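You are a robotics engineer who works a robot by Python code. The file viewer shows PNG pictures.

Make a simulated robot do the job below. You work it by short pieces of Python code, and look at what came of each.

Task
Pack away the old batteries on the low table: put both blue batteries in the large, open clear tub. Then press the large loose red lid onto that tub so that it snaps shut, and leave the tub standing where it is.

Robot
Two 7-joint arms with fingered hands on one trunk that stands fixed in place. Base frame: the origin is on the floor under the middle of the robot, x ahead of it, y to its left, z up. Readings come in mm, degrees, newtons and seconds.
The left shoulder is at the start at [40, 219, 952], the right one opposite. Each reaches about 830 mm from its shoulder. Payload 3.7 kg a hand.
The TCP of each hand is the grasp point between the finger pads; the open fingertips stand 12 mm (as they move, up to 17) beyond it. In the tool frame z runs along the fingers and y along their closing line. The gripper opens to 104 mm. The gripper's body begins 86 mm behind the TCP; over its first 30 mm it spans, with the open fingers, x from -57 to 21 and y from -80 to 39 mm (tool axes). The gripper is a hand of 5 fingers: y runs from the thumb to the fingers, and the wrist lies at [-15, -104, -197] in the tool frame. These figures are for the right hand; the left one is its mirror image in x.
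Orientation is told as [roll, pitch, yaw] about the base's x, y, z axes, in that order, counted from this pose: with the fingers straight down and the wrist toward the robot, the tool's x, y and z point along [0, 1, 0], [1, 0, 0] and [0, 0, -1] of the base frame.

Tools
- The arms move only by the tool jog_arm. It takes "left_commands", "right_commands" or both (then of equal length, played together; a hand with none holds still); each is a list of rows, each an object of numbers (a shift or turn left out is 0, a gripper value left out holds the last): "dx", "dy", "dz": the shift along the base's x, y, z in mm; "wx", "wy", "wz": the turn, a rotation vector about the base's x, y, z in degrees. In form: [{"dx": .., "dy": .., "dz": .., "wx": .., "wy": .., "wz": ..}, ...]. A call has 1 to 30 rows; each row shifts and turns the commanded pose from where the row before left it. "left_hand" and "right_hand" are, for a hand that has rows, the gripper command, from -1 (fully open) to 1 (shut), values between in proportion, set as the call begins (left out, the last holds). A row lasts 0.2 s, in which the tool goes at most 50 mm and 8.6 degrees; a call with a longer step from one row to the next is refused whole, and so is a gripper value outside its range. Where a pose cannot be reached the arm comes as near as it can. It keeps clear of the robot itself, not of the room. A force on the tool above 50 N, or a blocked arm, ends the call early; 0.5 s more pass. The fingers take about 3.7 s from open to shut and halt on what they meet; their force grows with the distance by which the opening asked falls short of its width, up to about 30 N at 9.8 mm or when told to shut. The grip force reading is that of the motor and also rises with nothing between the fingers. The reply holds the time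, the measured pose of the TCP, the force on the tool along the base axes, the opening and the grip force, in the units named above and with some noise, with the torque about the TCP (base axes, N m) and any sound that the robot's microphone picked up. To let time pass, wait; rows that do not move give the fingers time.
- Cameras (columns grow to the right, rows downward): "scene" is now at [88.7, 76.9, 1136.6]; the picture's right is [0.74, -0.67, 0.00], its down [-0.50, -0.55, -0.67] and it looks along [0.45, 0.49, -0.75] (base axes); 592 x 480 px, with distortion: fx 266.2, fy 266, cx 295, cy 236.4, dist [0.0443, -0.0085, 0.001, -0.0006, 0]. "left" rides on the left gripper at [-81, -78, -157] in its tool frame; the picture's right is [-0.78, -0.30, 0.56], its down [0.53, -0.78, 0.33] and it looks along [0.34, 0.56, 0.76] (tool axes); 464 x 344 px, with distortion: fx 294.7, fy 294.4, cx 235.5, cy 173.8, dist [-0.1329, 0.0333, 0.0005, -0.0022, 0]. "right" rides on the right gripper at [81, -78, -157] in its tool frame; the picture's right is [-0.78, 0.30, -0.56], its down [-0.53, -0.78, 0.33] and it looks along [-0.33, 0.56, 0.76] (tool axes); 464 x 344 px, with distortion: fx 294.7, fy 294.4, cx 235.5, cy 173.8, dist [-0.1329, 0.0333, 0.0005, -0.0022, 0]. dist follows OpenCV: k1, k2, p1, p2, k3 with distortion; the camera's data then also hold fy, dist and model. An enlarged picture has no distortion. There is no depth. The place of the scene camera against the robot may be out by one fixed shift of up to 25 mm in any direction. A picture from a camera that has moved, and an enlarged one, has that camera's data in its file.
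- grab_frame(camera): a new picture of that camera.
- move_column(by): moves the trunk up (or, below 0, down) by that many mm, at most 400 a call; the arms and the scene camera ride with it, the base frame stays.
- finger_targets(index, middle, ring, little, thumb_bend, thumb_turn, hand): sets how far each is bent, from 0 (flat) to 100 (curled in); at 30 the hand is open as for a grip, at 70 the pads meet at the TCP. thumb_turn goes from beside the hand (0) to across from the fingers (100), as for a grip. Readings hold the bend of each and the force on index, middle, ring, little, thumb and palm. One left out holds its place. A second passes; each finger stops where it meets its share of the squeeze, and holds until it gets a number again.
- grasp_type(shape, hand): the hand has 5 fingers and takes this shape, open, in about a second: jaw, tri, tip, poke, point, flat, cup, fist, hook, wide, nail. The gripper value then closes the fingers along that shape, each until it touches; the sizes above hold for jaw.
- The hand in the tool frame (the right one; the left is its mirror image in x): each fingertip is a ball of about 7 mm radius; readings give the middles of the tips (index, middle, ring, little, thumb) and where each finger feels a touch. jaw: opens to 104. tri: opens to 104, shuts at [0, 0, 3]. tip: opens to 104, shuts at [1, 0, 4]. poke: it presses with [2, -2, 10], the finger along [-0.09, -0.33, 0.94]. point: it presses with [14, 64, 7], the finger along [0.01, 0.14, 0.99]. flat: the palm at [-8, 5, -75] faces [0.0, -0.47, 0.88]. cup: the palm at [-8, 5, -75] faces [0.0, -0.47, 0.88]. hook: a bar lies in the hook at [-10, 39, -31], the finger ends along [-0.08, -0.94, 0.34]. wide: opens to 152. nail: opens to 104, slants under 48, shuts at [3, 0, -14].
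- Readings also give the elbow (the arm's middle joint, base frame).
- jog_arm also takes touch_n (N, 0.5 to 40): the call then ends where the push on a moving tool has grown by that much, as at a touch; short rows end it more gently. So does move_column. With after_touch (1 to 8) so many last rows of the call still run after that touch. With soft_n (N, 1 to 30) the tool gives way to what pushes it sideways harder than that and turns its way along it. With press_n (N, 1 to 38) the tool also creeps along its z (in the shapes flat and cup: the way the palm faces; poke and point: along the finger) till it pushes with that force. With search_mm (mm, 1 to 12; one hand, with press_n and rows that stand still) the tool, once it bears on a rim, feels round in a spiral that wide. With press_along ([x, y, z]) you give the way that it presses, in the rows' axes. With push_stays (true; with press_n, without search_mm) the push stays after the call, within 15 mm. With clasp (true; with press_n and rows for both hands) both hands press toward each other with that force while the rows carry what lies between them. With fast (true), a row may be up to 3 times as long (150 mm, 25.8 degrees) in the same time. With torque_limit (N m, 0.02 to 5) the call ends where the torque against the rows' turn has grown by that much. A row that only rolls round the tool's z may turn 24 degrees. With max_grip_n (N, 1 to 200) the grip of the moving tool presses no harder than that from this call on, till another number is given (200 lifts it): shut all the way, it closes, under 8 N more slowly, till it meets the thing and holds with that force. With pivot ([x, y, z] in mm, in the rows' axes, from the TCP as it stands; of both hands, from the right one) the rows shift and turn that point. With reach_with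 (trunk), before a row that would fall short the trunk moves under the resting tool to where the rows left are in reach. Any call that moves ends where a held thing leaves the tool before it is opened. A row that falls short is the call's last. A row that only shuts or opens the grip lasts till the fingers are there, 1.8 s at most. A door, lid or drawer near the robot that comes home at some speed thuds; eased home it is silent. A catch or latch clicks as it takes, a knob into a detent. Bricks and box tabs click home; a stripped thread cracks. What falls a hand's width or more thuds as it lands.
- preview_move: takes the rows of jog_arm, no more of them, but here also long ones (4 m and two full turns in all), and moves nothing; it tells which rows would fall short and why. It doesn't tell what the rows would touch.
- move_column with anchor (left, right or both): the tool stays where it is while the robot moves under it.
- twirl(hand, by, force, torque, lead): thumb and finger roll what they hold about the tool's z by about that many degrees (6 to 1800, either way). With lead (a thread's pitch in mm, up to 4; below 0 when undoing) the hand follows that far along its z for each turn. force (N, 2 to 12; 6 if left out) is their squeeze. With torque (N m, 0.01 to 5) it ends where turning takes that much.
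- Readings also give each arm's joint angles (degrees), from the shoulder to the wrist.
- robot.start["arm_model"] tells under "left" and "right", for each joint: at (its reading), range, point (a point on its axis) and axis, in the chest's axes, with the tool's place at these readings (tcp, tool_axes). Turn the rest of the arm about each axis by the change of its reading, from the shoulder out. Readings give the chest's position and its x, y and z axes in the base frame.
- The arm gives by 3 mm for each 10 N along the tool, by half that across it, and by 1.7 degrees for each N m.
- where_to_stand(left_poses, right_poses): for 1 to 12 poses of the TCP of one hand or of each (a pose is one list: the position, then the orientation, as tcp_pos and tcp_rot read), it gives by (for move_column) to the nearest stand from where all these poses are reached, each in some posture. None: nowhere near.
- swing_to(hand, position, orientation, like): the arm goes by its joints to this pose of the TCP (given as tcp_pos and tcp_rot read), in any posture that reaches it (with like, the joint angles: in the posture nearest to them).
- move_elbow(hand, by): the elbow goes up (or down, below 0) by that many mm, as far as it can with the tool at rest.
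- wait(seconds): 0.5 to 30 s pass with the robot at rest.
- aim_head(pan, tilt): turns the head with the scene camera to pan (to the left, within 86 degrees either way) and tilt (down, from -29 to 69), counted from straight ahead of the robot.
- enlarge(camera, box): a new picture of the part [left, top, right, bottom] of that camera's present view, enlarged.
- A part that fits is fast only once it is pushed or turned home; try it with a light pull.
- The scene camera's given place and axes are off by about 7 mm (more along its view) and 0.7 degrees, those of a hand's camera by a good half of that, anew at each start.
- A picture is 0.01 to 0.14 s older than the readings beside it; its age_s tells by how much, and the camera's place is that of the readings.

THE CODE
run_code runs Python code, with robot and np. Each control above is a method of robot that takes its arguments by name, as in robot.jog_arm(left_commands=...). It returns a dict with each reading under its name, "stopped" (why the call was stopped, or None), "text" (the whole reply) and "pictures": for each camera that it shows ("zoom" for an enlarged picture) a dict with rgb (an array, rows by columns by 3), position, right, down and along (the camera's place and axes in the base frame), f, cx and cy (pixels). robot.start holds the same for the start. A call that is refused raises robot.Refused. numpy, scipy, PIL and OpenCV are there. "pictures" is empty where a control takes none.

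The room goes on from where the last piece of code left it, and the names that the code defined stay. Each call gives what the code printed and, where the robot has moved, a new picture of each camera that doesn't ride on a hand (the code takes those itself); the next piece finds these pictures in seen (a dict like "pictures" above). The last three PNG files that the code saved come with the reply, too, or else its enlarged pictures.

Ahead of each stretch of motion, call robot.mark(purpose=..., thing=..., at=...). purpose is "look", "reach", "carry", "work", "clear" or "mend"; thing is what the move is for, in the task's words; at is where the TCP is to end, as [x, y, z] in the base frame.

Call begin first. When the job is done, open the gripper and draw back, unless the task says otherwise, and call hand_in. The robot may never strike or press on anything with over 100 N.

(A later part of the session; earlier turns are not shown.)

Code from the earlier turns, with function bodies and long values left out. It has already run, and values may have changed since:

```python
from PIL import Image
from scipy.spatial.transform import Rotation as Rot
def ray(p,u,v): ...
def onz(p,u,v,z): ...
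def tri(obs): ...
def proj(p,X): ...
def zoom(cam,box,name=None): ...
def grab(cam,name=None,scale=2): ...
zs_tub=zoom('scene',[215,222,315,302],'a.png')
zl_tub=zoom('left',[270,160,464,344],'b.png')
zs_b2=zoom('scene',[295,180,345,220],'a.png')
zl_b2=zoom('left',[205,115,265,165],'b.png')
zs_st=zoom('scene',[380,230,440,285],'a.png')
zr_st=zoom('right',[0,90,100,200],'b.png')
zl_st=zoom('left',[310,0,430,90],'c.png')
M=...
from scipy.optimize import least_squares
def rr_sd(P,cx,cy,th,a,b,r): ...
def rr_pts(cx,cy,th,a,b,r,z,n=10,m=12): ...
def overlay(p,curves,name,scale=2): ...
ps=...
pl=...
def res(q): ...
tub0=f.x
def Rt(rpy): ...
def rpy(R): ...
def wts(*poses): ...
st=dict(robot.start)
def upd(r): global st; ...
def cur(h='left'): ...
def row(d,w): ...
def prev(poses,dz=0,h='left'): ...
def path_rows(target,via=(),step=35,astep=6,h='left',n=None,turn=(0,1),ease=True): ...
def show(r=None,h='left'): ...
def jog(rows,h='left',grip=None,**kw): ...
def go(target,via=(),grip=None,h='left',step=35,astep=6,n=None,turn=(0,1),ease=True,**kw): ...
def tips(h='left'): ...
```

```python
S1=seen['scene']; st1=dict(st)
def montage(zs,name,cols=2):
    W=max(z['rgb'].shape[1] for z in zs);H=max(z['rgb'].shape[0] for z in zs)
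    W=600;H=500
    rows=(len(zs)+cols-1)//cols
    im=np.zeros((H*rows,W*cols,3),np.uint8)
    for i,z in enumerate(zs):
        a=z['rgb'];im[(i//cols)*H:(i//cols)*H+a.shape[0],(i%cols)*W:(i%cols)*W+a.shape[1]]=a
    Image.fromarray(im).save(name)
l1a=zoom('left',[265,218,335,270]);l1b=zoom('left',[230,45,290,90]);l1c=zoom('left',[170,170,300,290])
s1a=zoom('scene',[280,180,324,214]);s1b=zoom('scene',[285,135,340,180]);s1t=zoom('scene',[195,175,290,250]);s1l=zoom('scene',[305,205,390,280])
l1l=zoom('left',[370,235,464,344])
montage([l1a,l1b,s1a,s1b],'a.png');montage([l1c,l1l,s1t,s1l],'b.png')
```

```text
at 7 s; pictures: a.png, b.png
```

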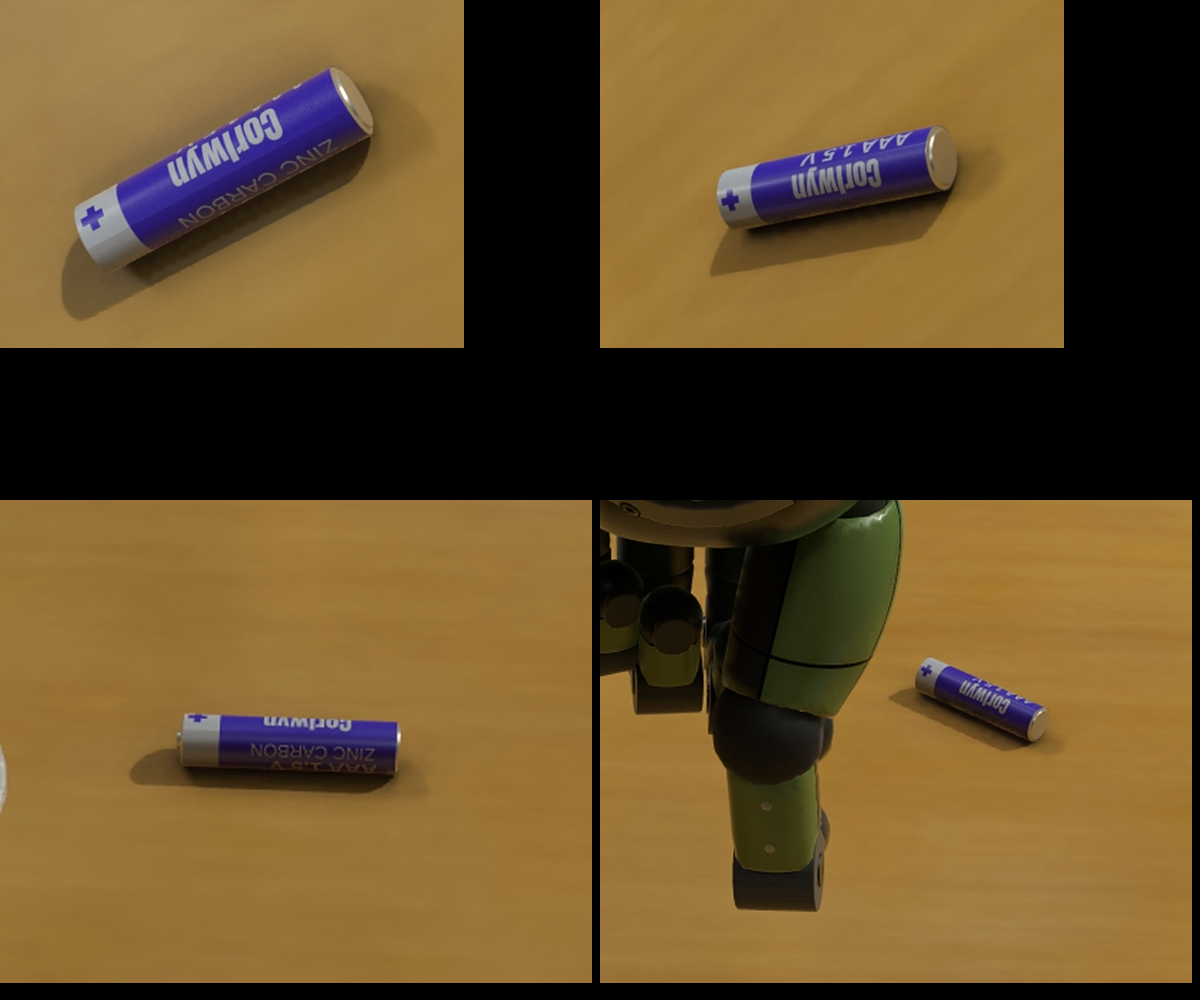

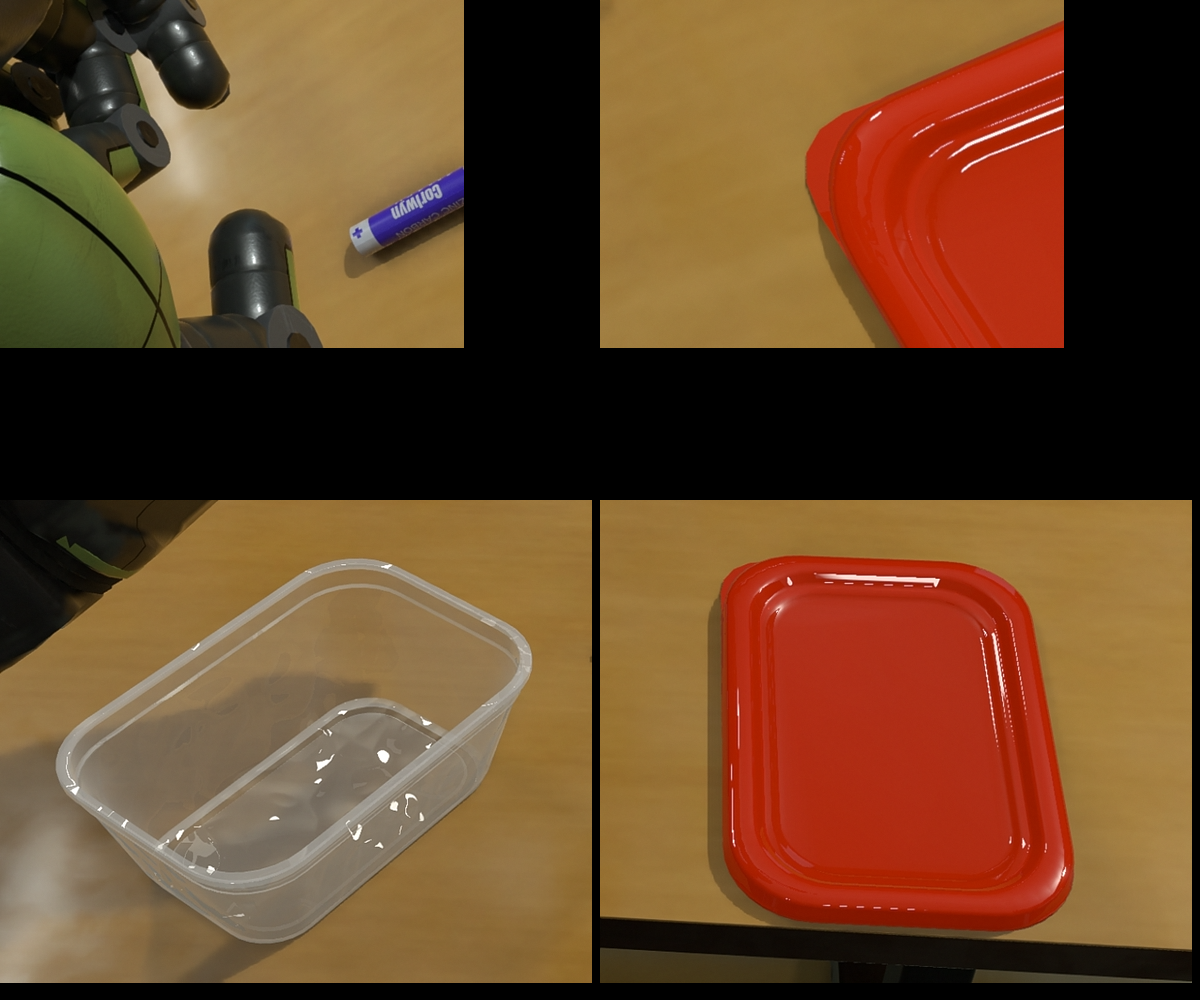

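```python
def corr(p,c):
    A=np.stack([p['right'],p['down'],p['along']],1)
    U,_,Vt=np.linalg.svd(A);A=U@Vt
    A2=A@Rot.from_rotvec(c[3:6],degrees=True).as_matrix()
    q=dict(p);q['position']=p['position']+A@c[:3];q['right'],q['down'],q['along']=A2.T
    return q
OBS={
 'b1m':[('s',zs_tub,547,131),('l',zl_tub,173,21),('l',l1a,353,101),('s',s1a,399,248)],
 'b1p':[('s',zs_tub,467,127.5),('l',zl_tub,160,59.5),('l',l1a,94,237),('s',s1a,183,239)],
 'b1+':[('l',l1a,92,218),('s',s1a,197,217),('s',zs_tub,472,120)],
 'b2m':[('s',zs_b2,314,262),('l',zl_b2,260,137),('l',l1b,342,159),('s',s1b,438,224)],
 'b2+':[('s',zs_b2,209,204),('l',l1b,130,201),('s',s1b,327,170)],
 'b2p':[('s',zs_b2,208,204),('l',l1b,132,198),('s',s1b,325,175)],
 'st5':[('s',zs_st,69,382),('l',zl_st,385,218)],'st6':[('s',zs_st,195,92),('r',zr_st,49,61)]}
for i,(a,b,c) in enumerate(M): OBS['st%d'%i]=[('s',zs_st,*a),('r',zr_st,*b),('l',zl_st,*c)]
T=tips();print(proj(l1c,T[[0,4]]))
KN=[(T[0],'l',l1c,198,79),(T[4],'l',l1c,248,247)]
def ba(zt=None):
    names=list(OBS)
    x0=np.r_[np.zeros(18),476,np.concatenate([tri([o[1:] for o in OBS[n]])[0] for n in names])]
    def res(x):
        C={'s':x[:6],'l':x[6:12],'r':x[12:18]};r=[x[:3]/10,x[3:6]/.5,x[6:9]/2.5,x[9:12]/.3,x[12:15]/2.5,x[15:18]/.3]
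        def e(X,c,p,u,v,sg):
            o,d=ray(corr(p,C[c]),u,v);w=X-o;return (w-d*(w@d))/sg
        for i,n in enumerate(names):
            X=x[19+3*i:22+3*i]
            for c,p,u,v in OBS[n]: r.append(e(X,c,p,u,v,.4+np.linalg.norm(X-p['position'])*.0008))
            if n.startswith('st'): r.append([(X[2]-x[18])/.3])
            if n in('b1m','b1p','b2m','b2p'): r.append([(X[2]-5.2-x[18])/.3])
        for X,c,p,u,v in KN: r.append(e(X,c,p,u,v,.7))
        if zt: r.append([(x[18]-zt)/1.])
        return np.concatenate(r)
    f=least_squares(res,x0);x=f.x
    print('cost',f.cost,'table',x[18])
    return {'s':x[:6],'l':x[6:12],'r':x[12:18]},{n:x[19+3*i:22+3*i] for i,n in enumerate(names)},x[18]
CAL,PT,ZT=ba()
np.set_printoptions(precision=2,suppress=True)
print(CAL);print(PT)
for b in ('b1','b2'):
    d=PT[b+'p']-PT[b+'m'];print(b,(PT[b+'p']+PT[b+'m'])/2,np.linalg.norm(d),np.degrees(np.arctan2(d[1],d[0]))-90)
```

```text
[[189.2  73. ]
 [235.9 237.4]]
cost 7.264036156978145 table 475.55147985755
{'s': array([ 5.31,  1.7 ,  3.94,  0.26, -0.17, -0.3 ]), 'l': array([-2.21, -0.35,  2.3 ,  0.31,  0.04,  0.25]), 'r': array([ 1.26, -0.23,  1.6 , -0.03,  0.28,  0.06])}
{'b1m': array([496.78, 462.79, 480.71]), 'b1p': array([467.18, 493.18, 480.78]), 'b1+': array([469.59, 492.21, 485.48]), 'b2m': array([678.21, 576.14, 480.71]), 'b2+': array([668.44, 613.07, 486.63]), 'b2p': array([673.48, 618.54, 480.75]), 'st5': array([586.97, 231.26, 475.56]), 'st6': array([729.49, 277.61, 475.56]), 'st0': array([713.38, 161.32, 475.54]), 'st1': array([696.63, 156.22, 475.56]), 'st2': array([677.47, 179.66, 475.56]), 'st3': array([638.71, 168.54, 475.58])}
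b1 [481.98 477.99 480.75] 42.430817435807846 44.24947489715478
b2 [675.85 597.34 480.73] 42.666916332743604 6.367916795998653
at 7 s; pictures: none, as the robot has not moved
```

```python
np.set_printoptions(precision=1,suppress=True)
b1=(PT['b1p']+PT['b1m'])/2;b2=(PT['b2p']+PT['b2m'])/2
mid=np.array([-2.9,-1.0,-14.5])
o1=[0,0,44.3]
g1=np.array([b1[0],b1[1],ZT+7.5])-Rt(o1)@mid;print(g1)
robot.mark(purpose='reach',thing='near blue battery',at=g1.tolist())
go([g1[0],g1[1],g1[2]+20,*o1],step=20);show()
print(tips()[[0,4]])
L2=grab('left');l2=zoom('left',[170,170,300,290])
overlay(corr(l2,CAL['l']),[np.array([PT['b1p'],PT['b1m']]),tips()[[0,4]]],'a.png')
```

```text
[480.7 480.8 468.6]
stopped: None t 8.7
   left_tcp_pos: [482.5, 481.7, 487.6]
   left_tcp_rot: [-0.2, -0.1, 44.0]
   left_contact_force: [-0.2, -0.3, -0.2]
   left_torque: [0.02, 0.01, 0.01]
   left_finger_gap: 24.9
   left_gripper_force: 0.0
   left_shape: nail
   left_bend: [71.0, 93.0, 95.0, 96.0, 50.0, 100.0]
   left_finger forces: [0.0, 0.0, 0.1, 0.0, 0.1, 0.1]
   left_fingertips: [[-3.0, 19.0, -13.4], [8.4, -4.4, -47.3], [24.9, -6.9, -54.6], [36.2, -8.2, -62.4], [-2.7, -21.2, -15.5]]
   left_joint angles: [20.2, 56.4, -9.5, 102.4, 29.1, -88.2, 55.7]
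   left_elbow: [117.8, 481.2, 602.5]
   left joints allow a turn about the tool's z of: [150.0, -40.0]
   chest position: [1.0, 0.7, 763.7]
[[498.2 492.8 501. ]
 [469.1 465.1 503.1]]
at 9 s; pictures: scene, a.png
```

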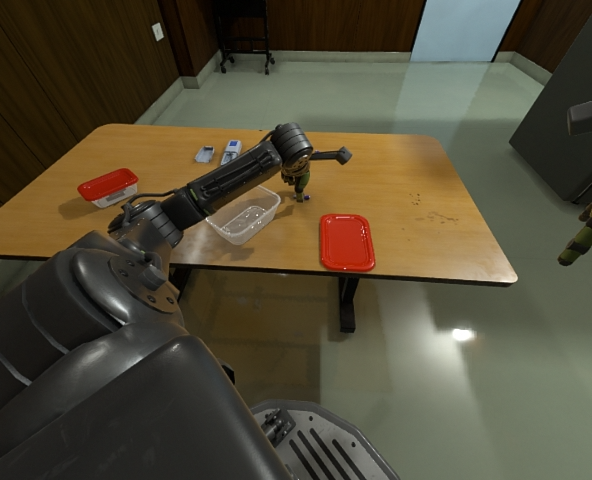

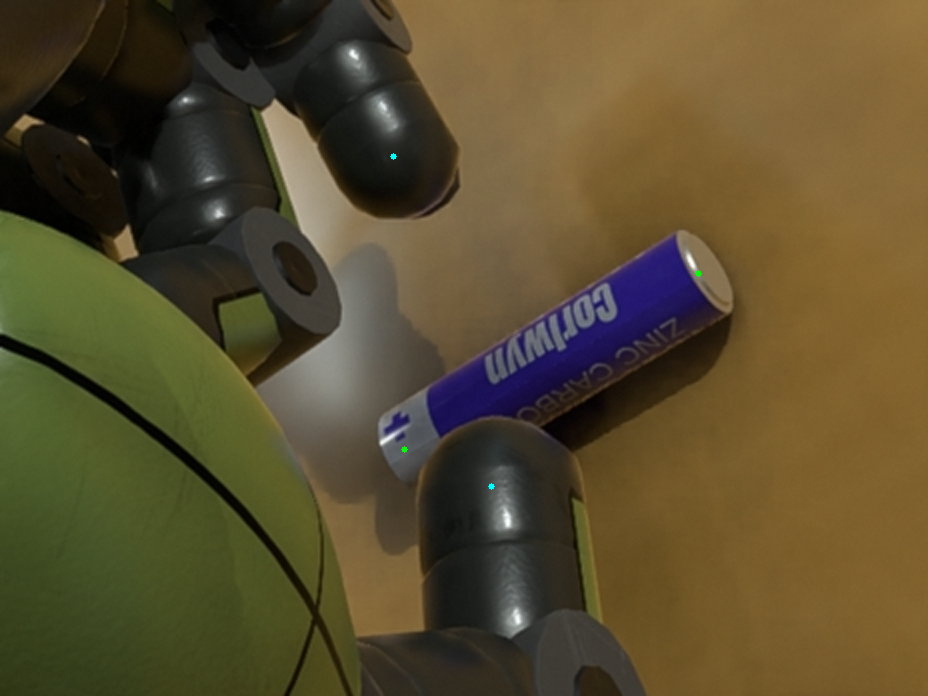

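```python
go([g1[0],g1[1],g1[2]+5,*o1],n=3,touch_n=4);show()
Z=lambda n:[row([0,0,0],[0,0,0]) for _ in range(n)]
jog(Z(4),press_n=3);show();print(tips()[[0,4]])
l3=zoom('left',[170,170,300,290],'a.png')
s3=zoom('scene',[280,175,330,215],'b.png')
```

```text
stopped: None t 9.7
   left_tcp_pos: [479.6, 480.7, 472.4]
   left_tcp_rot: [-0.2, -0.2, 44.4]
   left_contact_force: [1.1, 0.0, -0.2]
   left_torque: [-0.01, 0.01, 0.01]
   left_finger_gap: 24.9
   left_gripper_force: 0.0
   left_shape: nail
   left_bend: [71.0, 93.0, 95.0, 96.0, 50.0, 100.0]
   left_finger forces: [0.1, 0.1, 0.0, 0.0, 0.0, 0.0]
   left_fingertips: [[-3.0, 19.0, -13.4], [8.4, -4.4, -47.3], [24.9, -6.9, -54.6], [36.2, -8.2, -62.4], [-2.7, -21.2, -15.5]]
   left_joint angles: [18.5, 55.6, -9.7, 102.1, 27.7, -86.9, 56.8]
   left_elbow: [117.8, 478.9, 596.4]
   left joints allow a turn about the tool's z of: [150.0, -140.0]
   chest position: [1.0, 0.7, 763.7]
stopped: None t 10.8
   left_tcp_pos: [479.8, 480.0, 468.6]
   left_tcp_rot: [-0.2, -0.2, 44.4]
   left_contact_force: [0.4, -0.8, 0.0]
   left_mean force: [-0.09, 0.32, 0.11]
   left_torque: [0.02, -0.01, 0.01]
   left_finger_gap: 24.9
   left_gripper_force: 0.1
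   left_shape: nail
   left_bend: [71.0, 93.0, 95.0, 96.0, 50.0, 100.0]
   left_finger forces: [0.1, 0.0, 0.0, 0.1, 0.0, 0.1]
   left_fingertips: [[-3.0, 19.0, -13.4], [8.4, -4.4, -47.3], [24.9, -6.9, -54.6], [36.2, -8.2, -62.4], [-2.7, -21.2, -15.5]]
   left_joint angles: [18.1, 55.4, -9.8, 101.8, 27.3, -86.2, 56.9]
   left_elbow: [118.4, 480.0, 595.1]
   left joints allow a turn about the tool's z of: [150.0, -140.0]
   chest position: [1.0, 0.7, 763.7]
[[495.4 491.2 482.1]
 [466.5 463.2 484. ]]
at 11 s; pictures: scene, a.png, b.png
```

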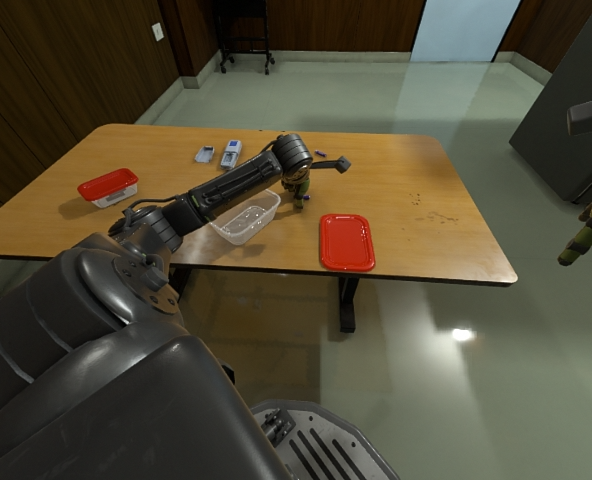

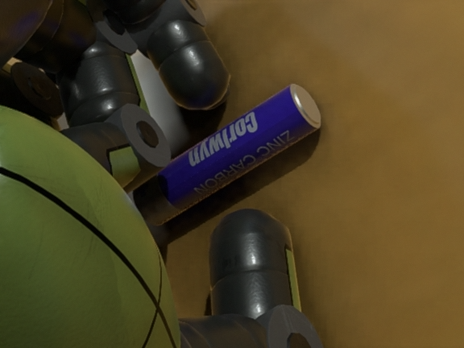

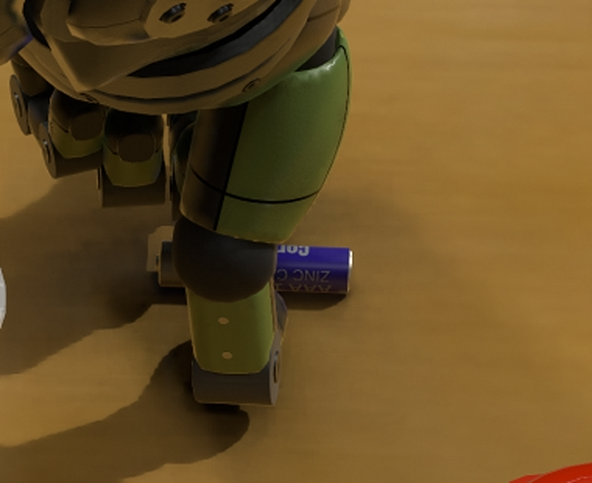

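```python
def brief(h='left'):
    print('stop',st['stopped'],'t',st['t'],*[f"| {k}: {st.get(h+'_'+k)}" for k in ('tcp_pos','tcp_rot','contact_force','mean force','torque','finger_gap','finger forces')])
    for line in st['text'].split('\n'):
        if not line.startswith(('left_tcp','left_contact','left_mean','left_torque','left_finger','left_grip','left_shape','left_bend','left_joint','left_elbow','left joints','right','chest','head','t:','trunk')): print('   >>',line)
jog(Z(5),press_n=3);brief();print(tips()[[0,4]])
if max(st['left_finger forces'])>0.6:
    jog(Z(3),grip=1,max_grip_n=5,press_n=3);show();print(tips()[[0,4]])
l3=zoom('left',[170,170,300,290],'a.png')
```

```text
stop None t 12.2 | tcp_pos: [479.4, 481.1, 466.8] | tcp_rot: [-0.3, -0.3, 44.4] | contact_force: [-0.5, 0.2, 4.3] | mean force: [0.27, 0.48, 2.33] | torque: [0.01, -0.04, 0.01] | finger_gap: 25.1 | finger forces: [2.4, 0.0, 0.1, 0.1, 0.9, 0.1]
   >> left_touch: [[-6.0, 15.2, -6.8], -, -, -, [-1.7, -21.9, -6.7]]
[[495.  493.9 480.3]
 [465.9 466.  481.2]]
stopped: None t 14.2
   left_tcp_pos: [479.6, 480.8, 466.4]
   left_tcp_rot: [-0.2, -0.3, 44.4]
   left_contact_force: [0.9, -0.8, 2.2]
   left_mean force: [0.58, 0.34, 2.32]
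   left_torque: [0.0, -0.06, -0.01]
   left_finger_gap: 6.4
   left_gripper_force: 5.2
   left_shape: nail
   left_bend: [75.0, 99.0, 100.0, 100.0, 50.0, 100.0]
   left_finger forces: [5.9, 0.0, 0.0, 0.1, 3.7, 0.0]
   left_fingertips: [[-3.9, 7.8, -14.5], [9.1, -3.0, -56.3], [24.6, -7.2, -61.9], [36.0, -7.3, -67.7], [-2.7, -13.0, -16.4]]
   left_touch: [[-5.1, 7.4, -11.4], -, -, -, [-3.3, -6.8, -14.2]]
   left_joint angles: [17.9, 55.3, -9.8, 101.8, 27.2, -86.0, 57.0]
   left_elbow: [118.5, 478.1, 595.7]
   left joints allow a turn about the tool's z of: [150.0, -50.0]
   chest position: [0.8, 0.5, 763.7]
[[487.8 483.5 481. ]
 [472.1 469.8 482.7]]
at 14 s; pictures: scene, a.png
```

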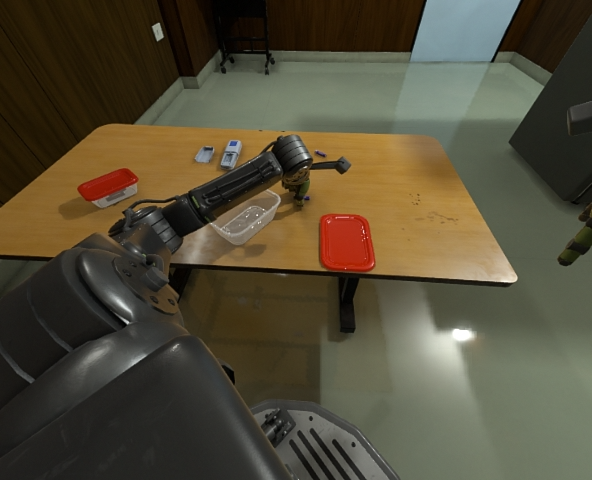

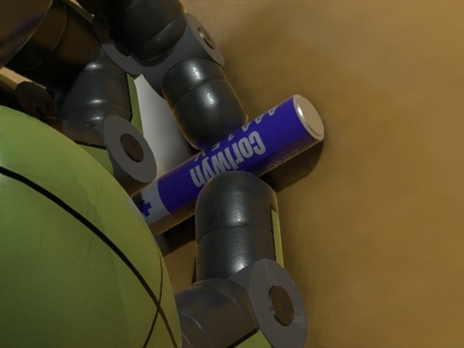

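```python
CAL,PT,ZT=ba(473.6)
b2=(PT['b2p']+PT['b2m'])/2
ps1=[(57,262),(66,238),(110,202),(195,144),(305,70),(350,58),(390,63),(450,90),(510,120),(531,158),(524,184),(62,282)]
def res(q):
    A=np.array([onz(corr(zs_tub,CAL['s']),u,v,q[6]) for u,v in ps]+[onz(corr(zl_tub,CAL['l']),u,v,q[6]) for u,v in pl]+[onz(corr(s1t,CAL['s']),u,v,q[6]) for u,v in ps1])
    return rr_sd(A,*q[:6])
f=least_squares(res,tub0);tub=f.x;print(tub,np.abs(f.fun).max(),b2)
ot=[0,0,10]
d1=np.array([tub[0],tub[1],474])+Rt(ot)@np.array([-10,14,0])
robot.mark(purpose='carry',thing='near blue battery',at=d1.tolist())
jog([row([0,0,8],[0,0,0]) for _ in range(4)]);brief()
if st['left_finger_gap']>4:
    P,_=cur()
    go([d1[0],d1[1],550,*ot],via=[[P[0],P[1],600],[d1[0]+20,d1[1],595]],step=25);show()
L4=grab('left','a.png')
```

```text
cost 7.577702361325883 table 473.9210880333265
[314.8 497.   10.1  83.5  56.6  30.8 531.4] 2.5566081268526233 [676.1 598.2 479.1]
stop None t 15.6 | tcp_pos: [479.0, 480.1, 496.3] | tcp_rot: [-0.2, -0.2, 44.6] | contact_force: [-0.7, 0.1, -0.2] | mean force: None | torque: [0.01, -0.01, 0.04] | finger_gap: 6.2 | finger forces: [3.2, 0.0, 0.1, 0.1, 3.2, 0.1]
   >> left_touch: [[-4.0, 3.2, -12.6], -, -, -, [-3.1, -6.7, -14.2]]
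stopped: None t 18.7
   left_tcp_pos: [332.2, 490.5, 551.2]
   left_tcp_rot: [0.2, 0.3, 10.2]
   left_contact_force: [0.2, -0.3, -0.2]
   left_torque: [-0.01, 0.0, 0.0]
   left_finger_gap: 6.0
   left_gripper_force: 5.1
   left_shape: nail
   left_bend: [75.0, 100.0, 100.0, 100.0, 50.0, 100.0]
   left_finger forces: [3.9, 0.0, 0.0, 0.1, 3.9, 0.0]
   left_fingertips: [[-3.7, 7.9, -14.3], [8.8, -3.0, -57.0], [25.3, -5.2, -64.1], [36.9, -6.6, -70.2], [-2.7, -12.8, -14.6]]
   left_touch: [[-3.9, 3.5, -13.1], -, -, -, [-3.2, -6.3, -14.4]]
   left_joint angles: [-18.2, 49.9, 48.6, 123.5, 58.4, -92.2, 8.8]
   left_elbow: [-7.1, 471.7, 577.9]
   left joints allow a turn about the tool's z of: [120.0, -80.0]
   chest position: [-0.0, 2.1, 761.9]
at 19 s; pictures: scene, a.png
```

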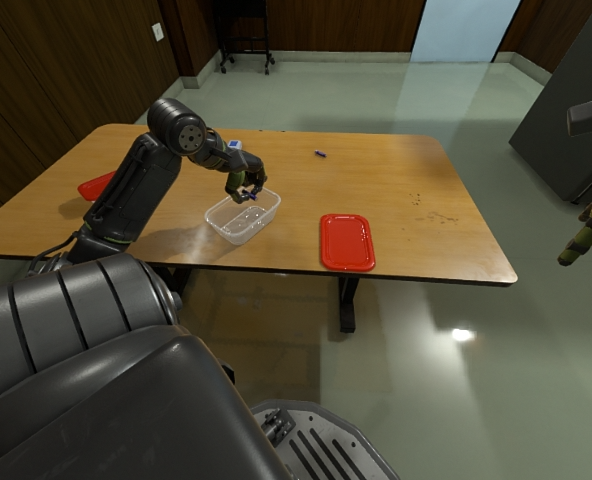

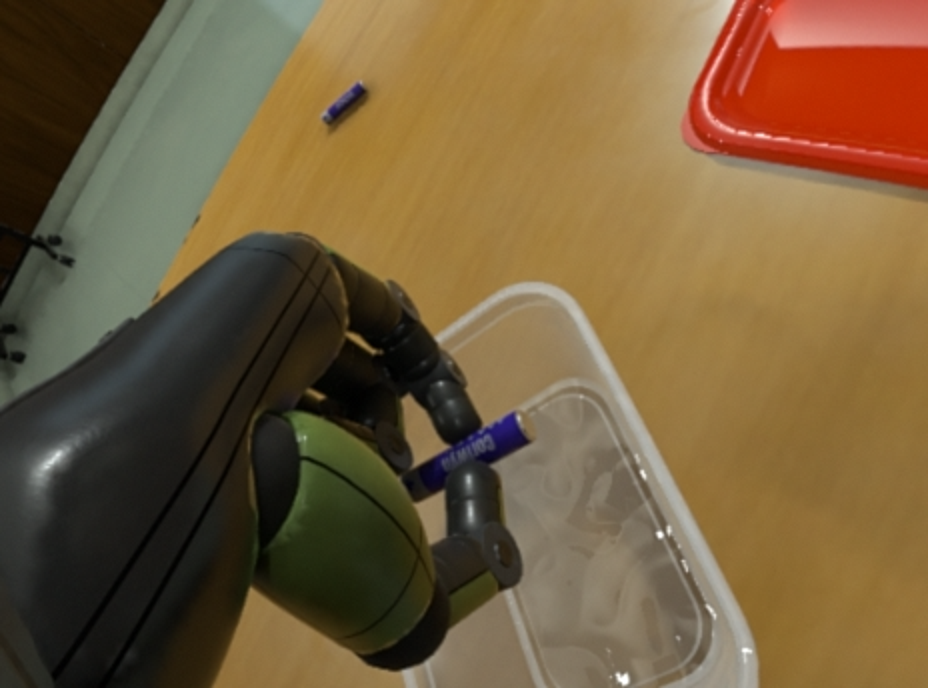

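```python
l4t=zoom('left',[190,125,400,344]);l4l=zoom('left',[330,0,464,110])
overlay(corr(l4t,CAL['l']),[rr_pts(*tub)],'a.png')
go([d1[0],d1[1],515,*ot],step=15)
go([d1[0],d1[1],472,*ot],step=8,touch_n=3);show()
L5=grab('left','b.png');s5=zoom('scene',[195,160,290,250],'c.png')
```

```text
stopped: None t 22.2
   left_tcp_pos: [330.7, 489.5, 471.9]
   left_tcp_rot: [-0.3, 0.1, 10.2]
   left_contact_force: [0.0, 0.0, 0.7]
   left_torque: [-0.02, 0.0, 0.01]
   left_finger_gap: 6.0
   left_gripper_force: 5.1
   left_shape: nail
   left_bend: [75.0, 100.0, 100.0, 100.0, 50.0, 100.0]
   left_finger forces: [3.9, 0.1, 0.0, 0.0, 4.0, 0.0]
   left_fingertips: [[-3.7, 7.9, -14.3], [8.8, -3.0, -57.0], [25.3, -5.2, -64.1], [36.9, -6.6, -70.2], [-2.7, -12.8, -14.6]]
   left_touch: [[-4.1, 3.6, -12.8], -, -, -, [-2.9, -7.4, -13.2]]
   left_joint angles: [-22.3, 40.7, 43.0, 120.8, 50.9, -81.4, 2.7]
   left_elbow: [-34.8, 435.1, 541.8]
   left joints allow a turn about the tool's z of: [190.0, -60.0]
   chest position: [-0.1, 2.0, 761.9]
at 22 s; pictures: scene, a.png, b.png, c.png
```

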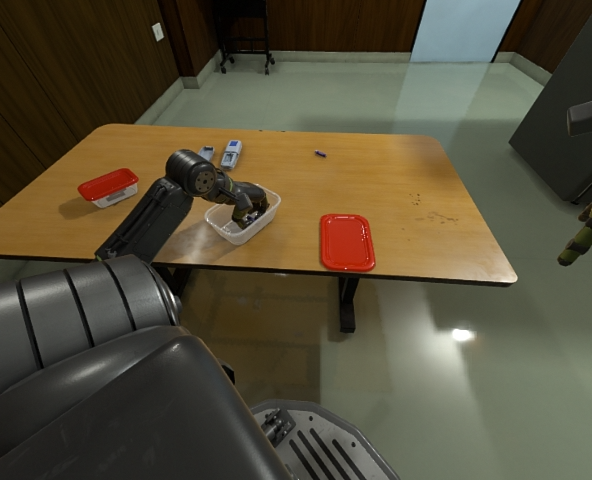

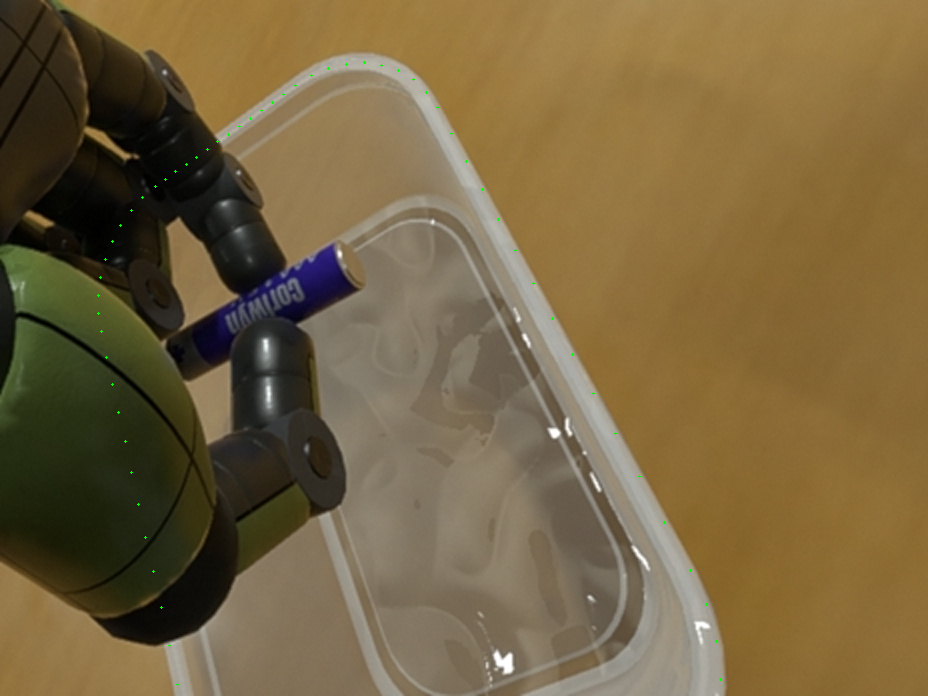

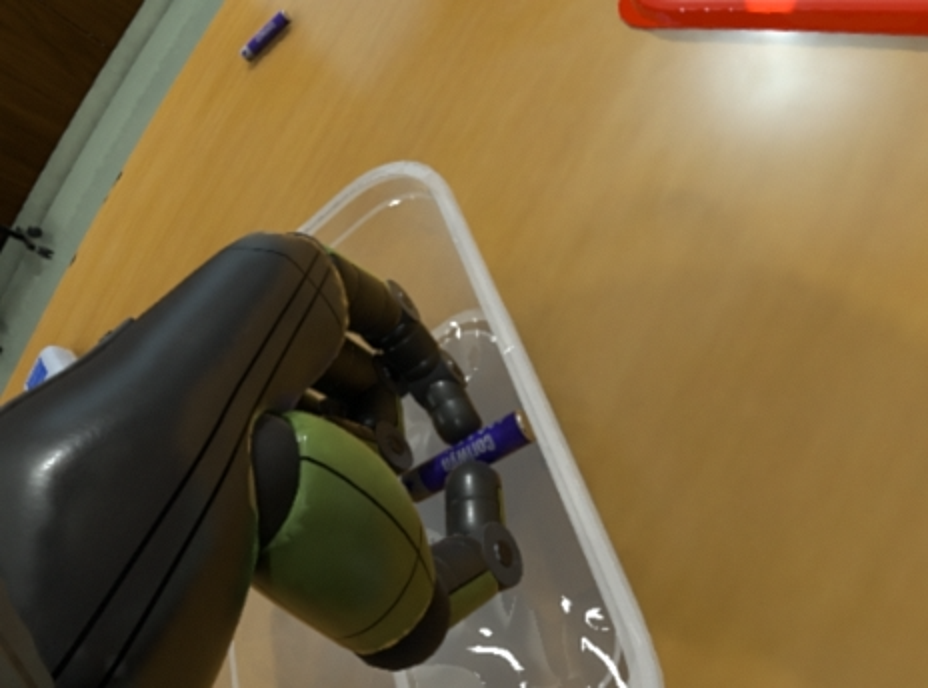

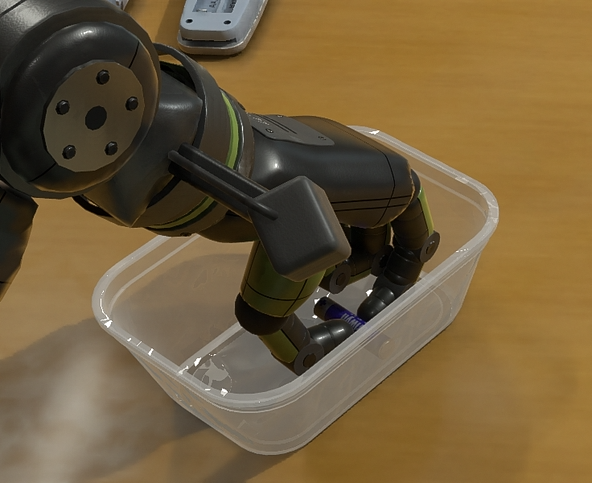

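```python
l5t=zoom('left',[140,60,340,344])
robot.mark(purpose='clear',thing='near blue battery',at=[d1[0],d1[1],555])
jog(Z(1),grip=0.54);brief()
go([d1[0],d1[1],555,*ot],step=20);brief()
L6=grab('left','a.png');l6t=zoom('left',[190,125,400,344]);l6l=zoom('left',[330,0,464,110]);st6=dict(st)
sh=np.array([40.5,218,765])
for nm,m in (('nail',[-3,-1.5,-14.5]),('tip',[-1,0,4])):
  for y_ in (6,14):
    for r_ in (15,20,25,30,35):
        print(nm,y_,r_,[round(np.linalg.norm(np.array([b2[0],b2[1],482.5])+Rt([r_,p_,y_])@(np.array([14.3,-104.6,-197.2])-m)-sh)) for p_ in (-6,-8,-10,-12,-14,-16)])
```

```text
stop None t 23.5 | tcp_pos: [330.8, 489.4, 472.1] | tcp_rot: [-0.3, 0.0, 10.2] | contact_force: [0.6, 0.0, -1.1] | mean force: [0.05, -0.18, -0.06] | torque: [0.01, -0.03, -0.02] | finger_gap: 24.2 | finger forces: [0.0, 0.0, 0.0, 0.0, 0.1, 0.0]
stop None t 25.2 | tcp_pos: [330.5, 490.3, 556.3] | tcp_rot: [0.4, -0.2, 9.7] | contact_force: [0.5, -0.1, 0.5] | mean force: None | torque: [0.01, 0.01, 0.03] | finger_gap: 23.9 | finger forces: [0.0, 0.0, 0.0, 0.1, 0.0, 0.0]
nail 6 15 [628, 624, 620, 616, 613, 609]
nail 6 20 [622, 618, 614, 611, 607, 604]
nail 6 25 [617, 613, 610, 606, 603, 599]
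nail 6 30 [613, 609, 606, 602, 599, 596]
nail 6 35 [610, 607, 603, 600, 597, 594]
nail 14 15 [626, 621, 617, 613, 609, 605]
nail 14 20 [622, 618, 614, 610, 606, 602]
nail 14 25 [620, 615, 611, 607, 604, 600]
nail 14 30 [618, 614, 610, 606, 603, 600]
nail 14 35 [617, 613, 610, 606, 603, 600]
tip 6 15 [620, 615, 610, 606, 601, 597]
tip 6 20 [613, 608, 604, 599, 595, 591]
tip 6 25 [608, 603, 599, 594, 591, 587]
tip 6 30 [604, 599, 595, 591, 587, 584]
tip 6 35 [600, 596, 592, 588, 585, 582]
tip 14 15 [618, 613, 608, 603, 598, 594]
tip 14 20 [614, 609, 604, 599, 595, 591]
tip 14 25 [612, 607, 602, 597, 593, 589]
tip 14 30 [610, 605, 601, 596, 592, 589]
tip 14 35 [609, 605, 601, 597, 593, 589]
at 25 s; pictures: scene, a.png
```

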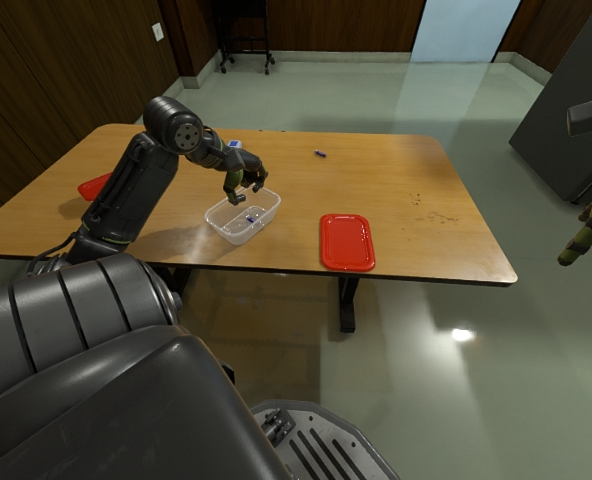

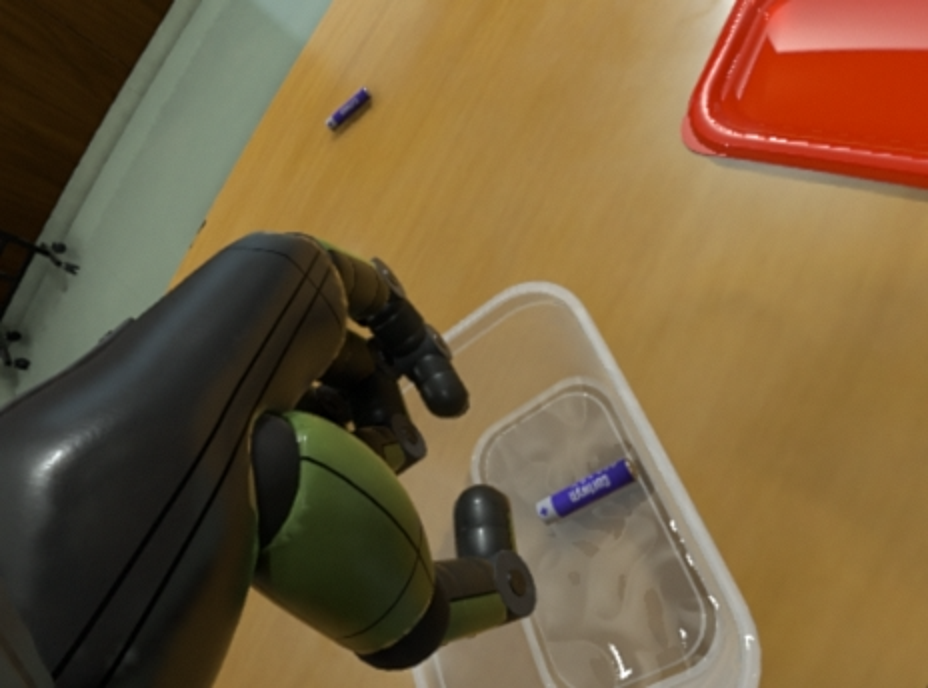

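```python
o2=[25,-8.5,6]
g2=np.array([b2[0],b2[1],483.5])-Rt(o2)@np.array([-1,0,5.])
print(g2,prev([[g2[0],g2[1],g2[2]+25,*o2],[g2[0],g2[1],g2[2]-5,*o2]]))
robot.mark(purpose='reach',thing='far blue battery',at=g2.tolist())
upd(robot.grasp_type(shape='tip',hand='left'))
go([g2[0],g2[1],g2[2]+24,*o2],via=[[400,505,600],[g2[0]-10,g2[1]-3,590]],grip=0.56,step=26);show();print(tips()[[0,4]])
l7=zoom('left',[170,150,310,280])
overlay(corr(l7,CAL['l']),[np.array([PT['b2p'],PT['b2m']]),tips()[[0,4]]],'a.png')
s7=zoom('scene',[285,115,345,175],'b.png')
```

```text
[675.5 597.  488.4] every row is in reach
left fingertips at the last pose, as now bent (base frame): [[692.0, 590.0, 497.0], [665.0, 584.0, 528.0], [658.0, 595.0, 541.0], [654.0, 601.0, 552.0], [653.0, 587.0, 492.0]]
stopped: None t 31.4
   left_tcp_pos: [673.4, 597.1, 512.0]
   left_tcp_rot: [24.9, -8.3, 6.4]
   left_contact_force: [0.0, 0.5, -0.6]
   left_torque: [0.0, 0.01, 0.02]
   left_finger_gap: 22.0
   left_gripper_force: 0.1
   left_shape: tip
   left_bend: [61.0, 93.0, 95.0, 96.0, 61.0, 100.0]
   left_finger forces: [0.1, 0.0, 0.1, 0.0, 0.0, 0.0]
   left_fingertips: [[-0.8, 17.3, 3.6], [8.3, -4.3, -47.4], [25.1, -6.8, -56.1], [36.7, -8.0, -61.6], [0.0, -20.4, 2.9]]
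   left_joint angles: [64.2, 38.9, -28.5, 34.8, 26.9, -46.4, -12.5]
   left_elbow: [273.3, 412.0, 668.6]
   left joints allow a turn about the tool's z of: [10.0, -50.0]
   chest position: [1.4, 1.9, 762.4]
[[690.8 599.9 510.9]
 [653.6 596.1 506.5]]
at 31 s; pictures: scene, a.png, b.png
```

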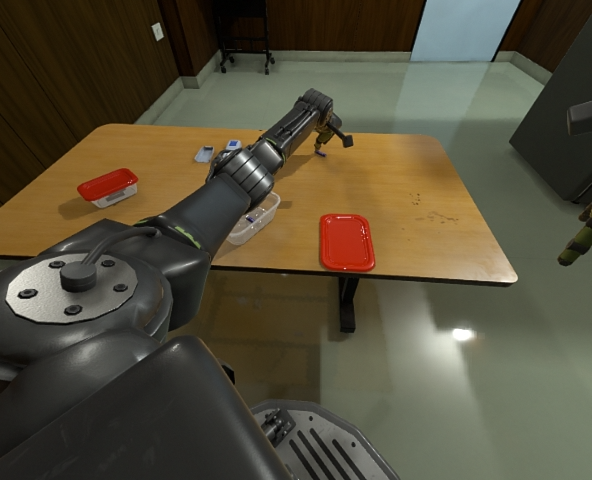

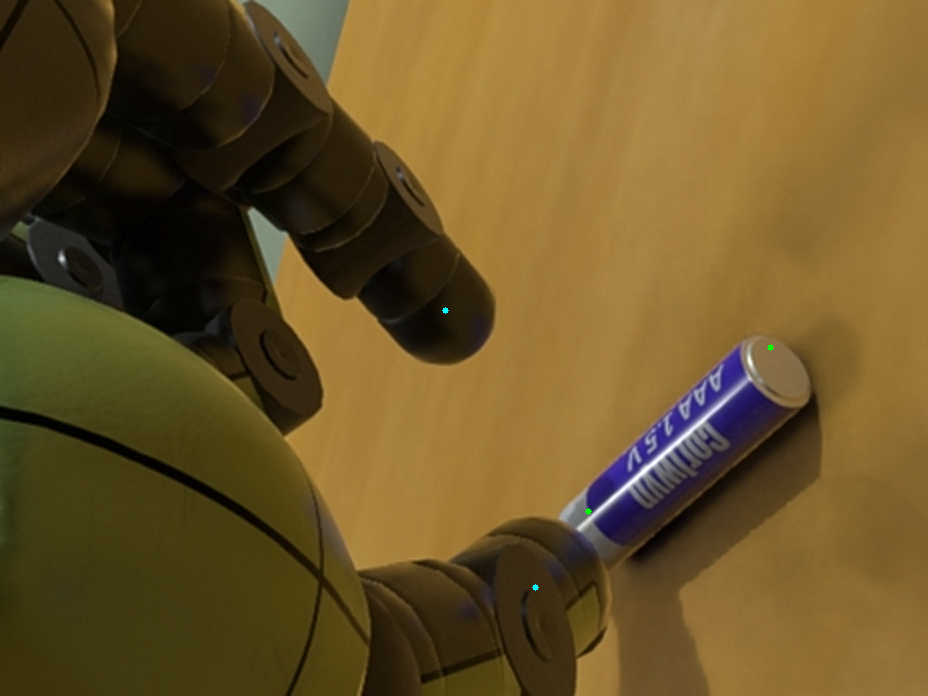

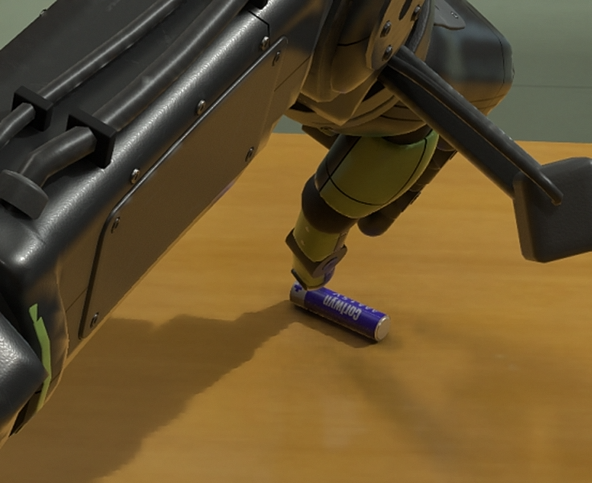

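```python
c7=corr(l7,CAL['l'])
em=onz(c7,388.5,184,479);ep=onz(c7,303,261,479)
d=(ep-em)/np.linalg.norm(ep-em);b2n=em+d*21.5;print(em,ep,b2n,np.degrees(np.arctan2(d[1],d[0]))-90)
o2=[25,-7,6]
g2=np.array([b2n[0],b2n[1],483.])-Rt(o2)@np.array([-.4,-1.2,3.3]);print(g2,prev([[*(g2-[0,0,3]),*o2]]))
robot.mark(purpose='reach',thing='far blue battery',at=g2.tolist())
go([g2[0],g2[1],g2[2]+1.5,*o2],via=[[g2[0],g2[1],g2[2]+15]],n=5,touch_n=3);brief()
jog(Z(5),press_n=3,press_along=[0,0,-1]);brief();print(tips()[[0,4]])
l8=zoom('left',[170,150,310,280],'a.png');s8=zoom('scene',[285,115,345,175],'b.png')
```

```text
[675.5 576.8 479. ] [670.7 615.9 479. ] [672.9 598.2 479. ] 6.894479531613612
[673.8 597.2 486.3] every row is in reach
left fingertips at the last pose, as now bent (base frame): [[693.0, 601.0, 482.0], [666.0, 584.0, 529.0], [660.0, 595.0, 543.0], [657.0, 602.0, 553.0], [655.0, 596.0, 478.0]]
stop None t 32.8 | tcp_pos: [675.2, 595.6, 489.2] | tcp_rot: [25.2, -7.2, 5.8] | contact_force: [0.6, -1.4, 1.9] | mean force: None | torque: [0.01, 0.02, 0.01] | finger_gap: 21.6 | finger forces: [0.0, 0.0, 0.1, 0.0, 2.6, 0.1]
   >> left_touch: [-, -, -, -, [-1.9, -21.8, 12.5]]
stop None t 34.3 | tcp_pos: [675.2, 595.8, 489.5] | tcp_rot: [25.2, -7.2, 5.8] | contact_force: [0.3, -0.3, 3.1] | mean force: [0.54, 0.02, 2.95] | torque: [0.05, 0.09, 0.0] | finger_gap: 22.6 | finger forces: [0.0, 0.1, 0.0, 0.0, 3.4, 0.1]
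   >> left_touch: [-, -, -, -, [-3.1, -22.5, 11.2]]
[[692.6 598.4 488.1]
 [656.6 594.8 483.6]]
at 34 s; pictures: scene, a.png, b.png
```

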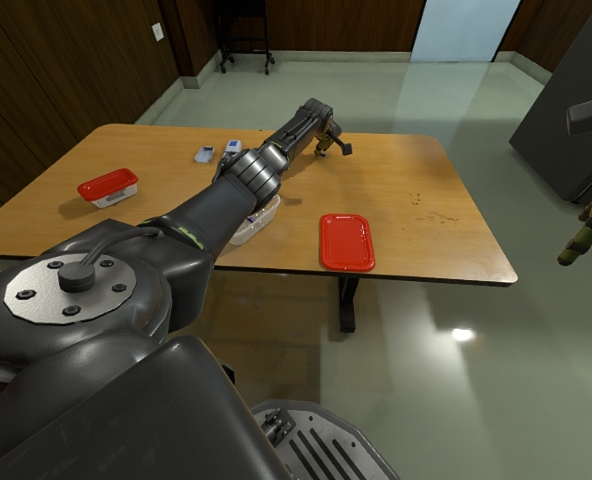

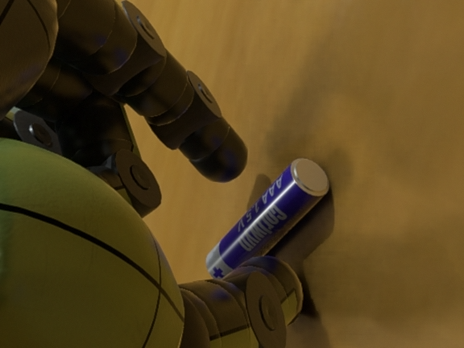

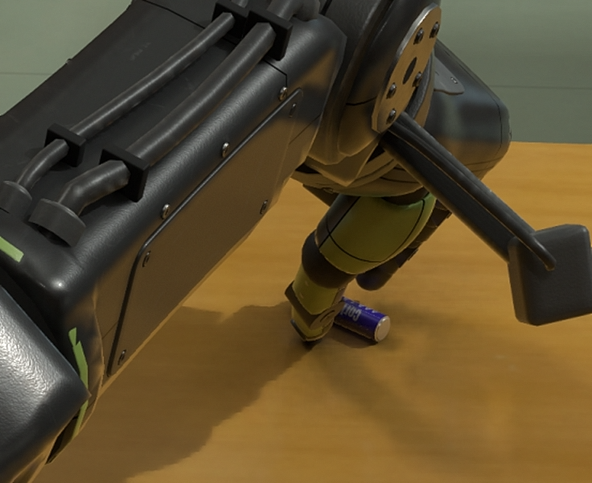

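```python
o2=[29,-4,6]
P,R=cur();m=np.array([-.4,-1.2,3.3]);c=P+R@m;c[:2]=b2n[:2]+[0.3,-0.5];c[2]-=1
g2=c-Rt(o2)@m
t_=prev([[*(g2-[0,0,3]),*o2]]);print(t_,np.linalg.norm(g2+Rt(o2)@np.array([14.3,-104.6,-197.2])-sh))
if t_.startswith('every'):
    jog(path_rows([*g2,*o2],n=3)+Z(5),grip=0.74,press_n=2.5,press_along=[0,0,-1]);brief();print(tips()[[0,4]])
    l9=zoom('left',[170,150,310,280],'a.png')
    jog(Z(3),grip=1,max_grip_n=5,press_n=2.5,press_along=[0,0,-1]);show();print(tips()[[0,4]])
    l10=zoom('left',[170,150,310,280],'b.png');s8=zoom('scene',[295,130,345,170],'c.png')
```

```text
every row is in reach
left fingertips at the last pose, as now bent (base frame): [[691.0, 601.0, 481.0], [668.0, 582.0, 529.0], [663.0, 591.0, 544.0], [660.0, 598.0, 555.0], [654.0, 597.0, 480.0]] 606.9864614696017
stop None t 36.4 | tcp_pos: [672.0, 596.4, 486.8] | tcp_rot: [28.9, -4.0, 5.9] | contact_force: [-1.0, -1.2, 3.1] | mean force: [-0.21, -0.13, 1.24] | torque: [-0.02, 0.05, 0.01] | finger_gap: 15.1 | finger forces: [0.9, 0.0, 0.0, 0.0, 4.2, 0.1]
   >> left_touch: [[-1.6, 4.6, 4.1], -, -, -, [-2.1, -12.2, 10.3]]
[[681.6 597.9 484.3]
 [661.1 596.7 484.1]]
stopped: None t 37.2
   left_tcp_pos: [672.0, 596.5, 486.7]
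   left_tcp_rot: [28.9, -3.7, 6.0]
   left_contact_force: [-0.6, -0.5, 1.8]
   left_mean force: [-0.61, -0.49, 2.77]
   left_torque: [0.03, 0.03, -0.02]
   left_finger_gap: 14.3
   left_gripper_force: 4.7
   left_shape: tip
   left_bend: [69.0, 99.0, 100.0, 100.0, 66.0, 100.0]
   left_finger forces: [1.8, 0.1, 0.1, 0.1, 3.4, 0.0]
   left_fingertips: [[-1.1, 9.5, 3.0], [8.2, -2.5, -57.1], [24.5, -4.9, -63.7], [37.5, -6.2, -68.7], [1.1, -10.1, 2.0]]
   left_touch: [[-1.7, 5.7, 4.1], -, -, -, [-1.9, -7.4, 7.6]]
   left_joint angles: [68.0, 34.4, -31.5, 23.9, 23.2, -43.3, -14.9]
   left_elbow: [294.5, 387.4, 678.3]
   left joints allow a turn about the tool's z of: [0.0, -40.0]
   chest position: [1.2, 1.6, 762.4]
[[681.6 598.  484.2]
 [661.9 597.4 484.8]]
at 37 s; pictures: scene, a.png, b.png, c.png
```

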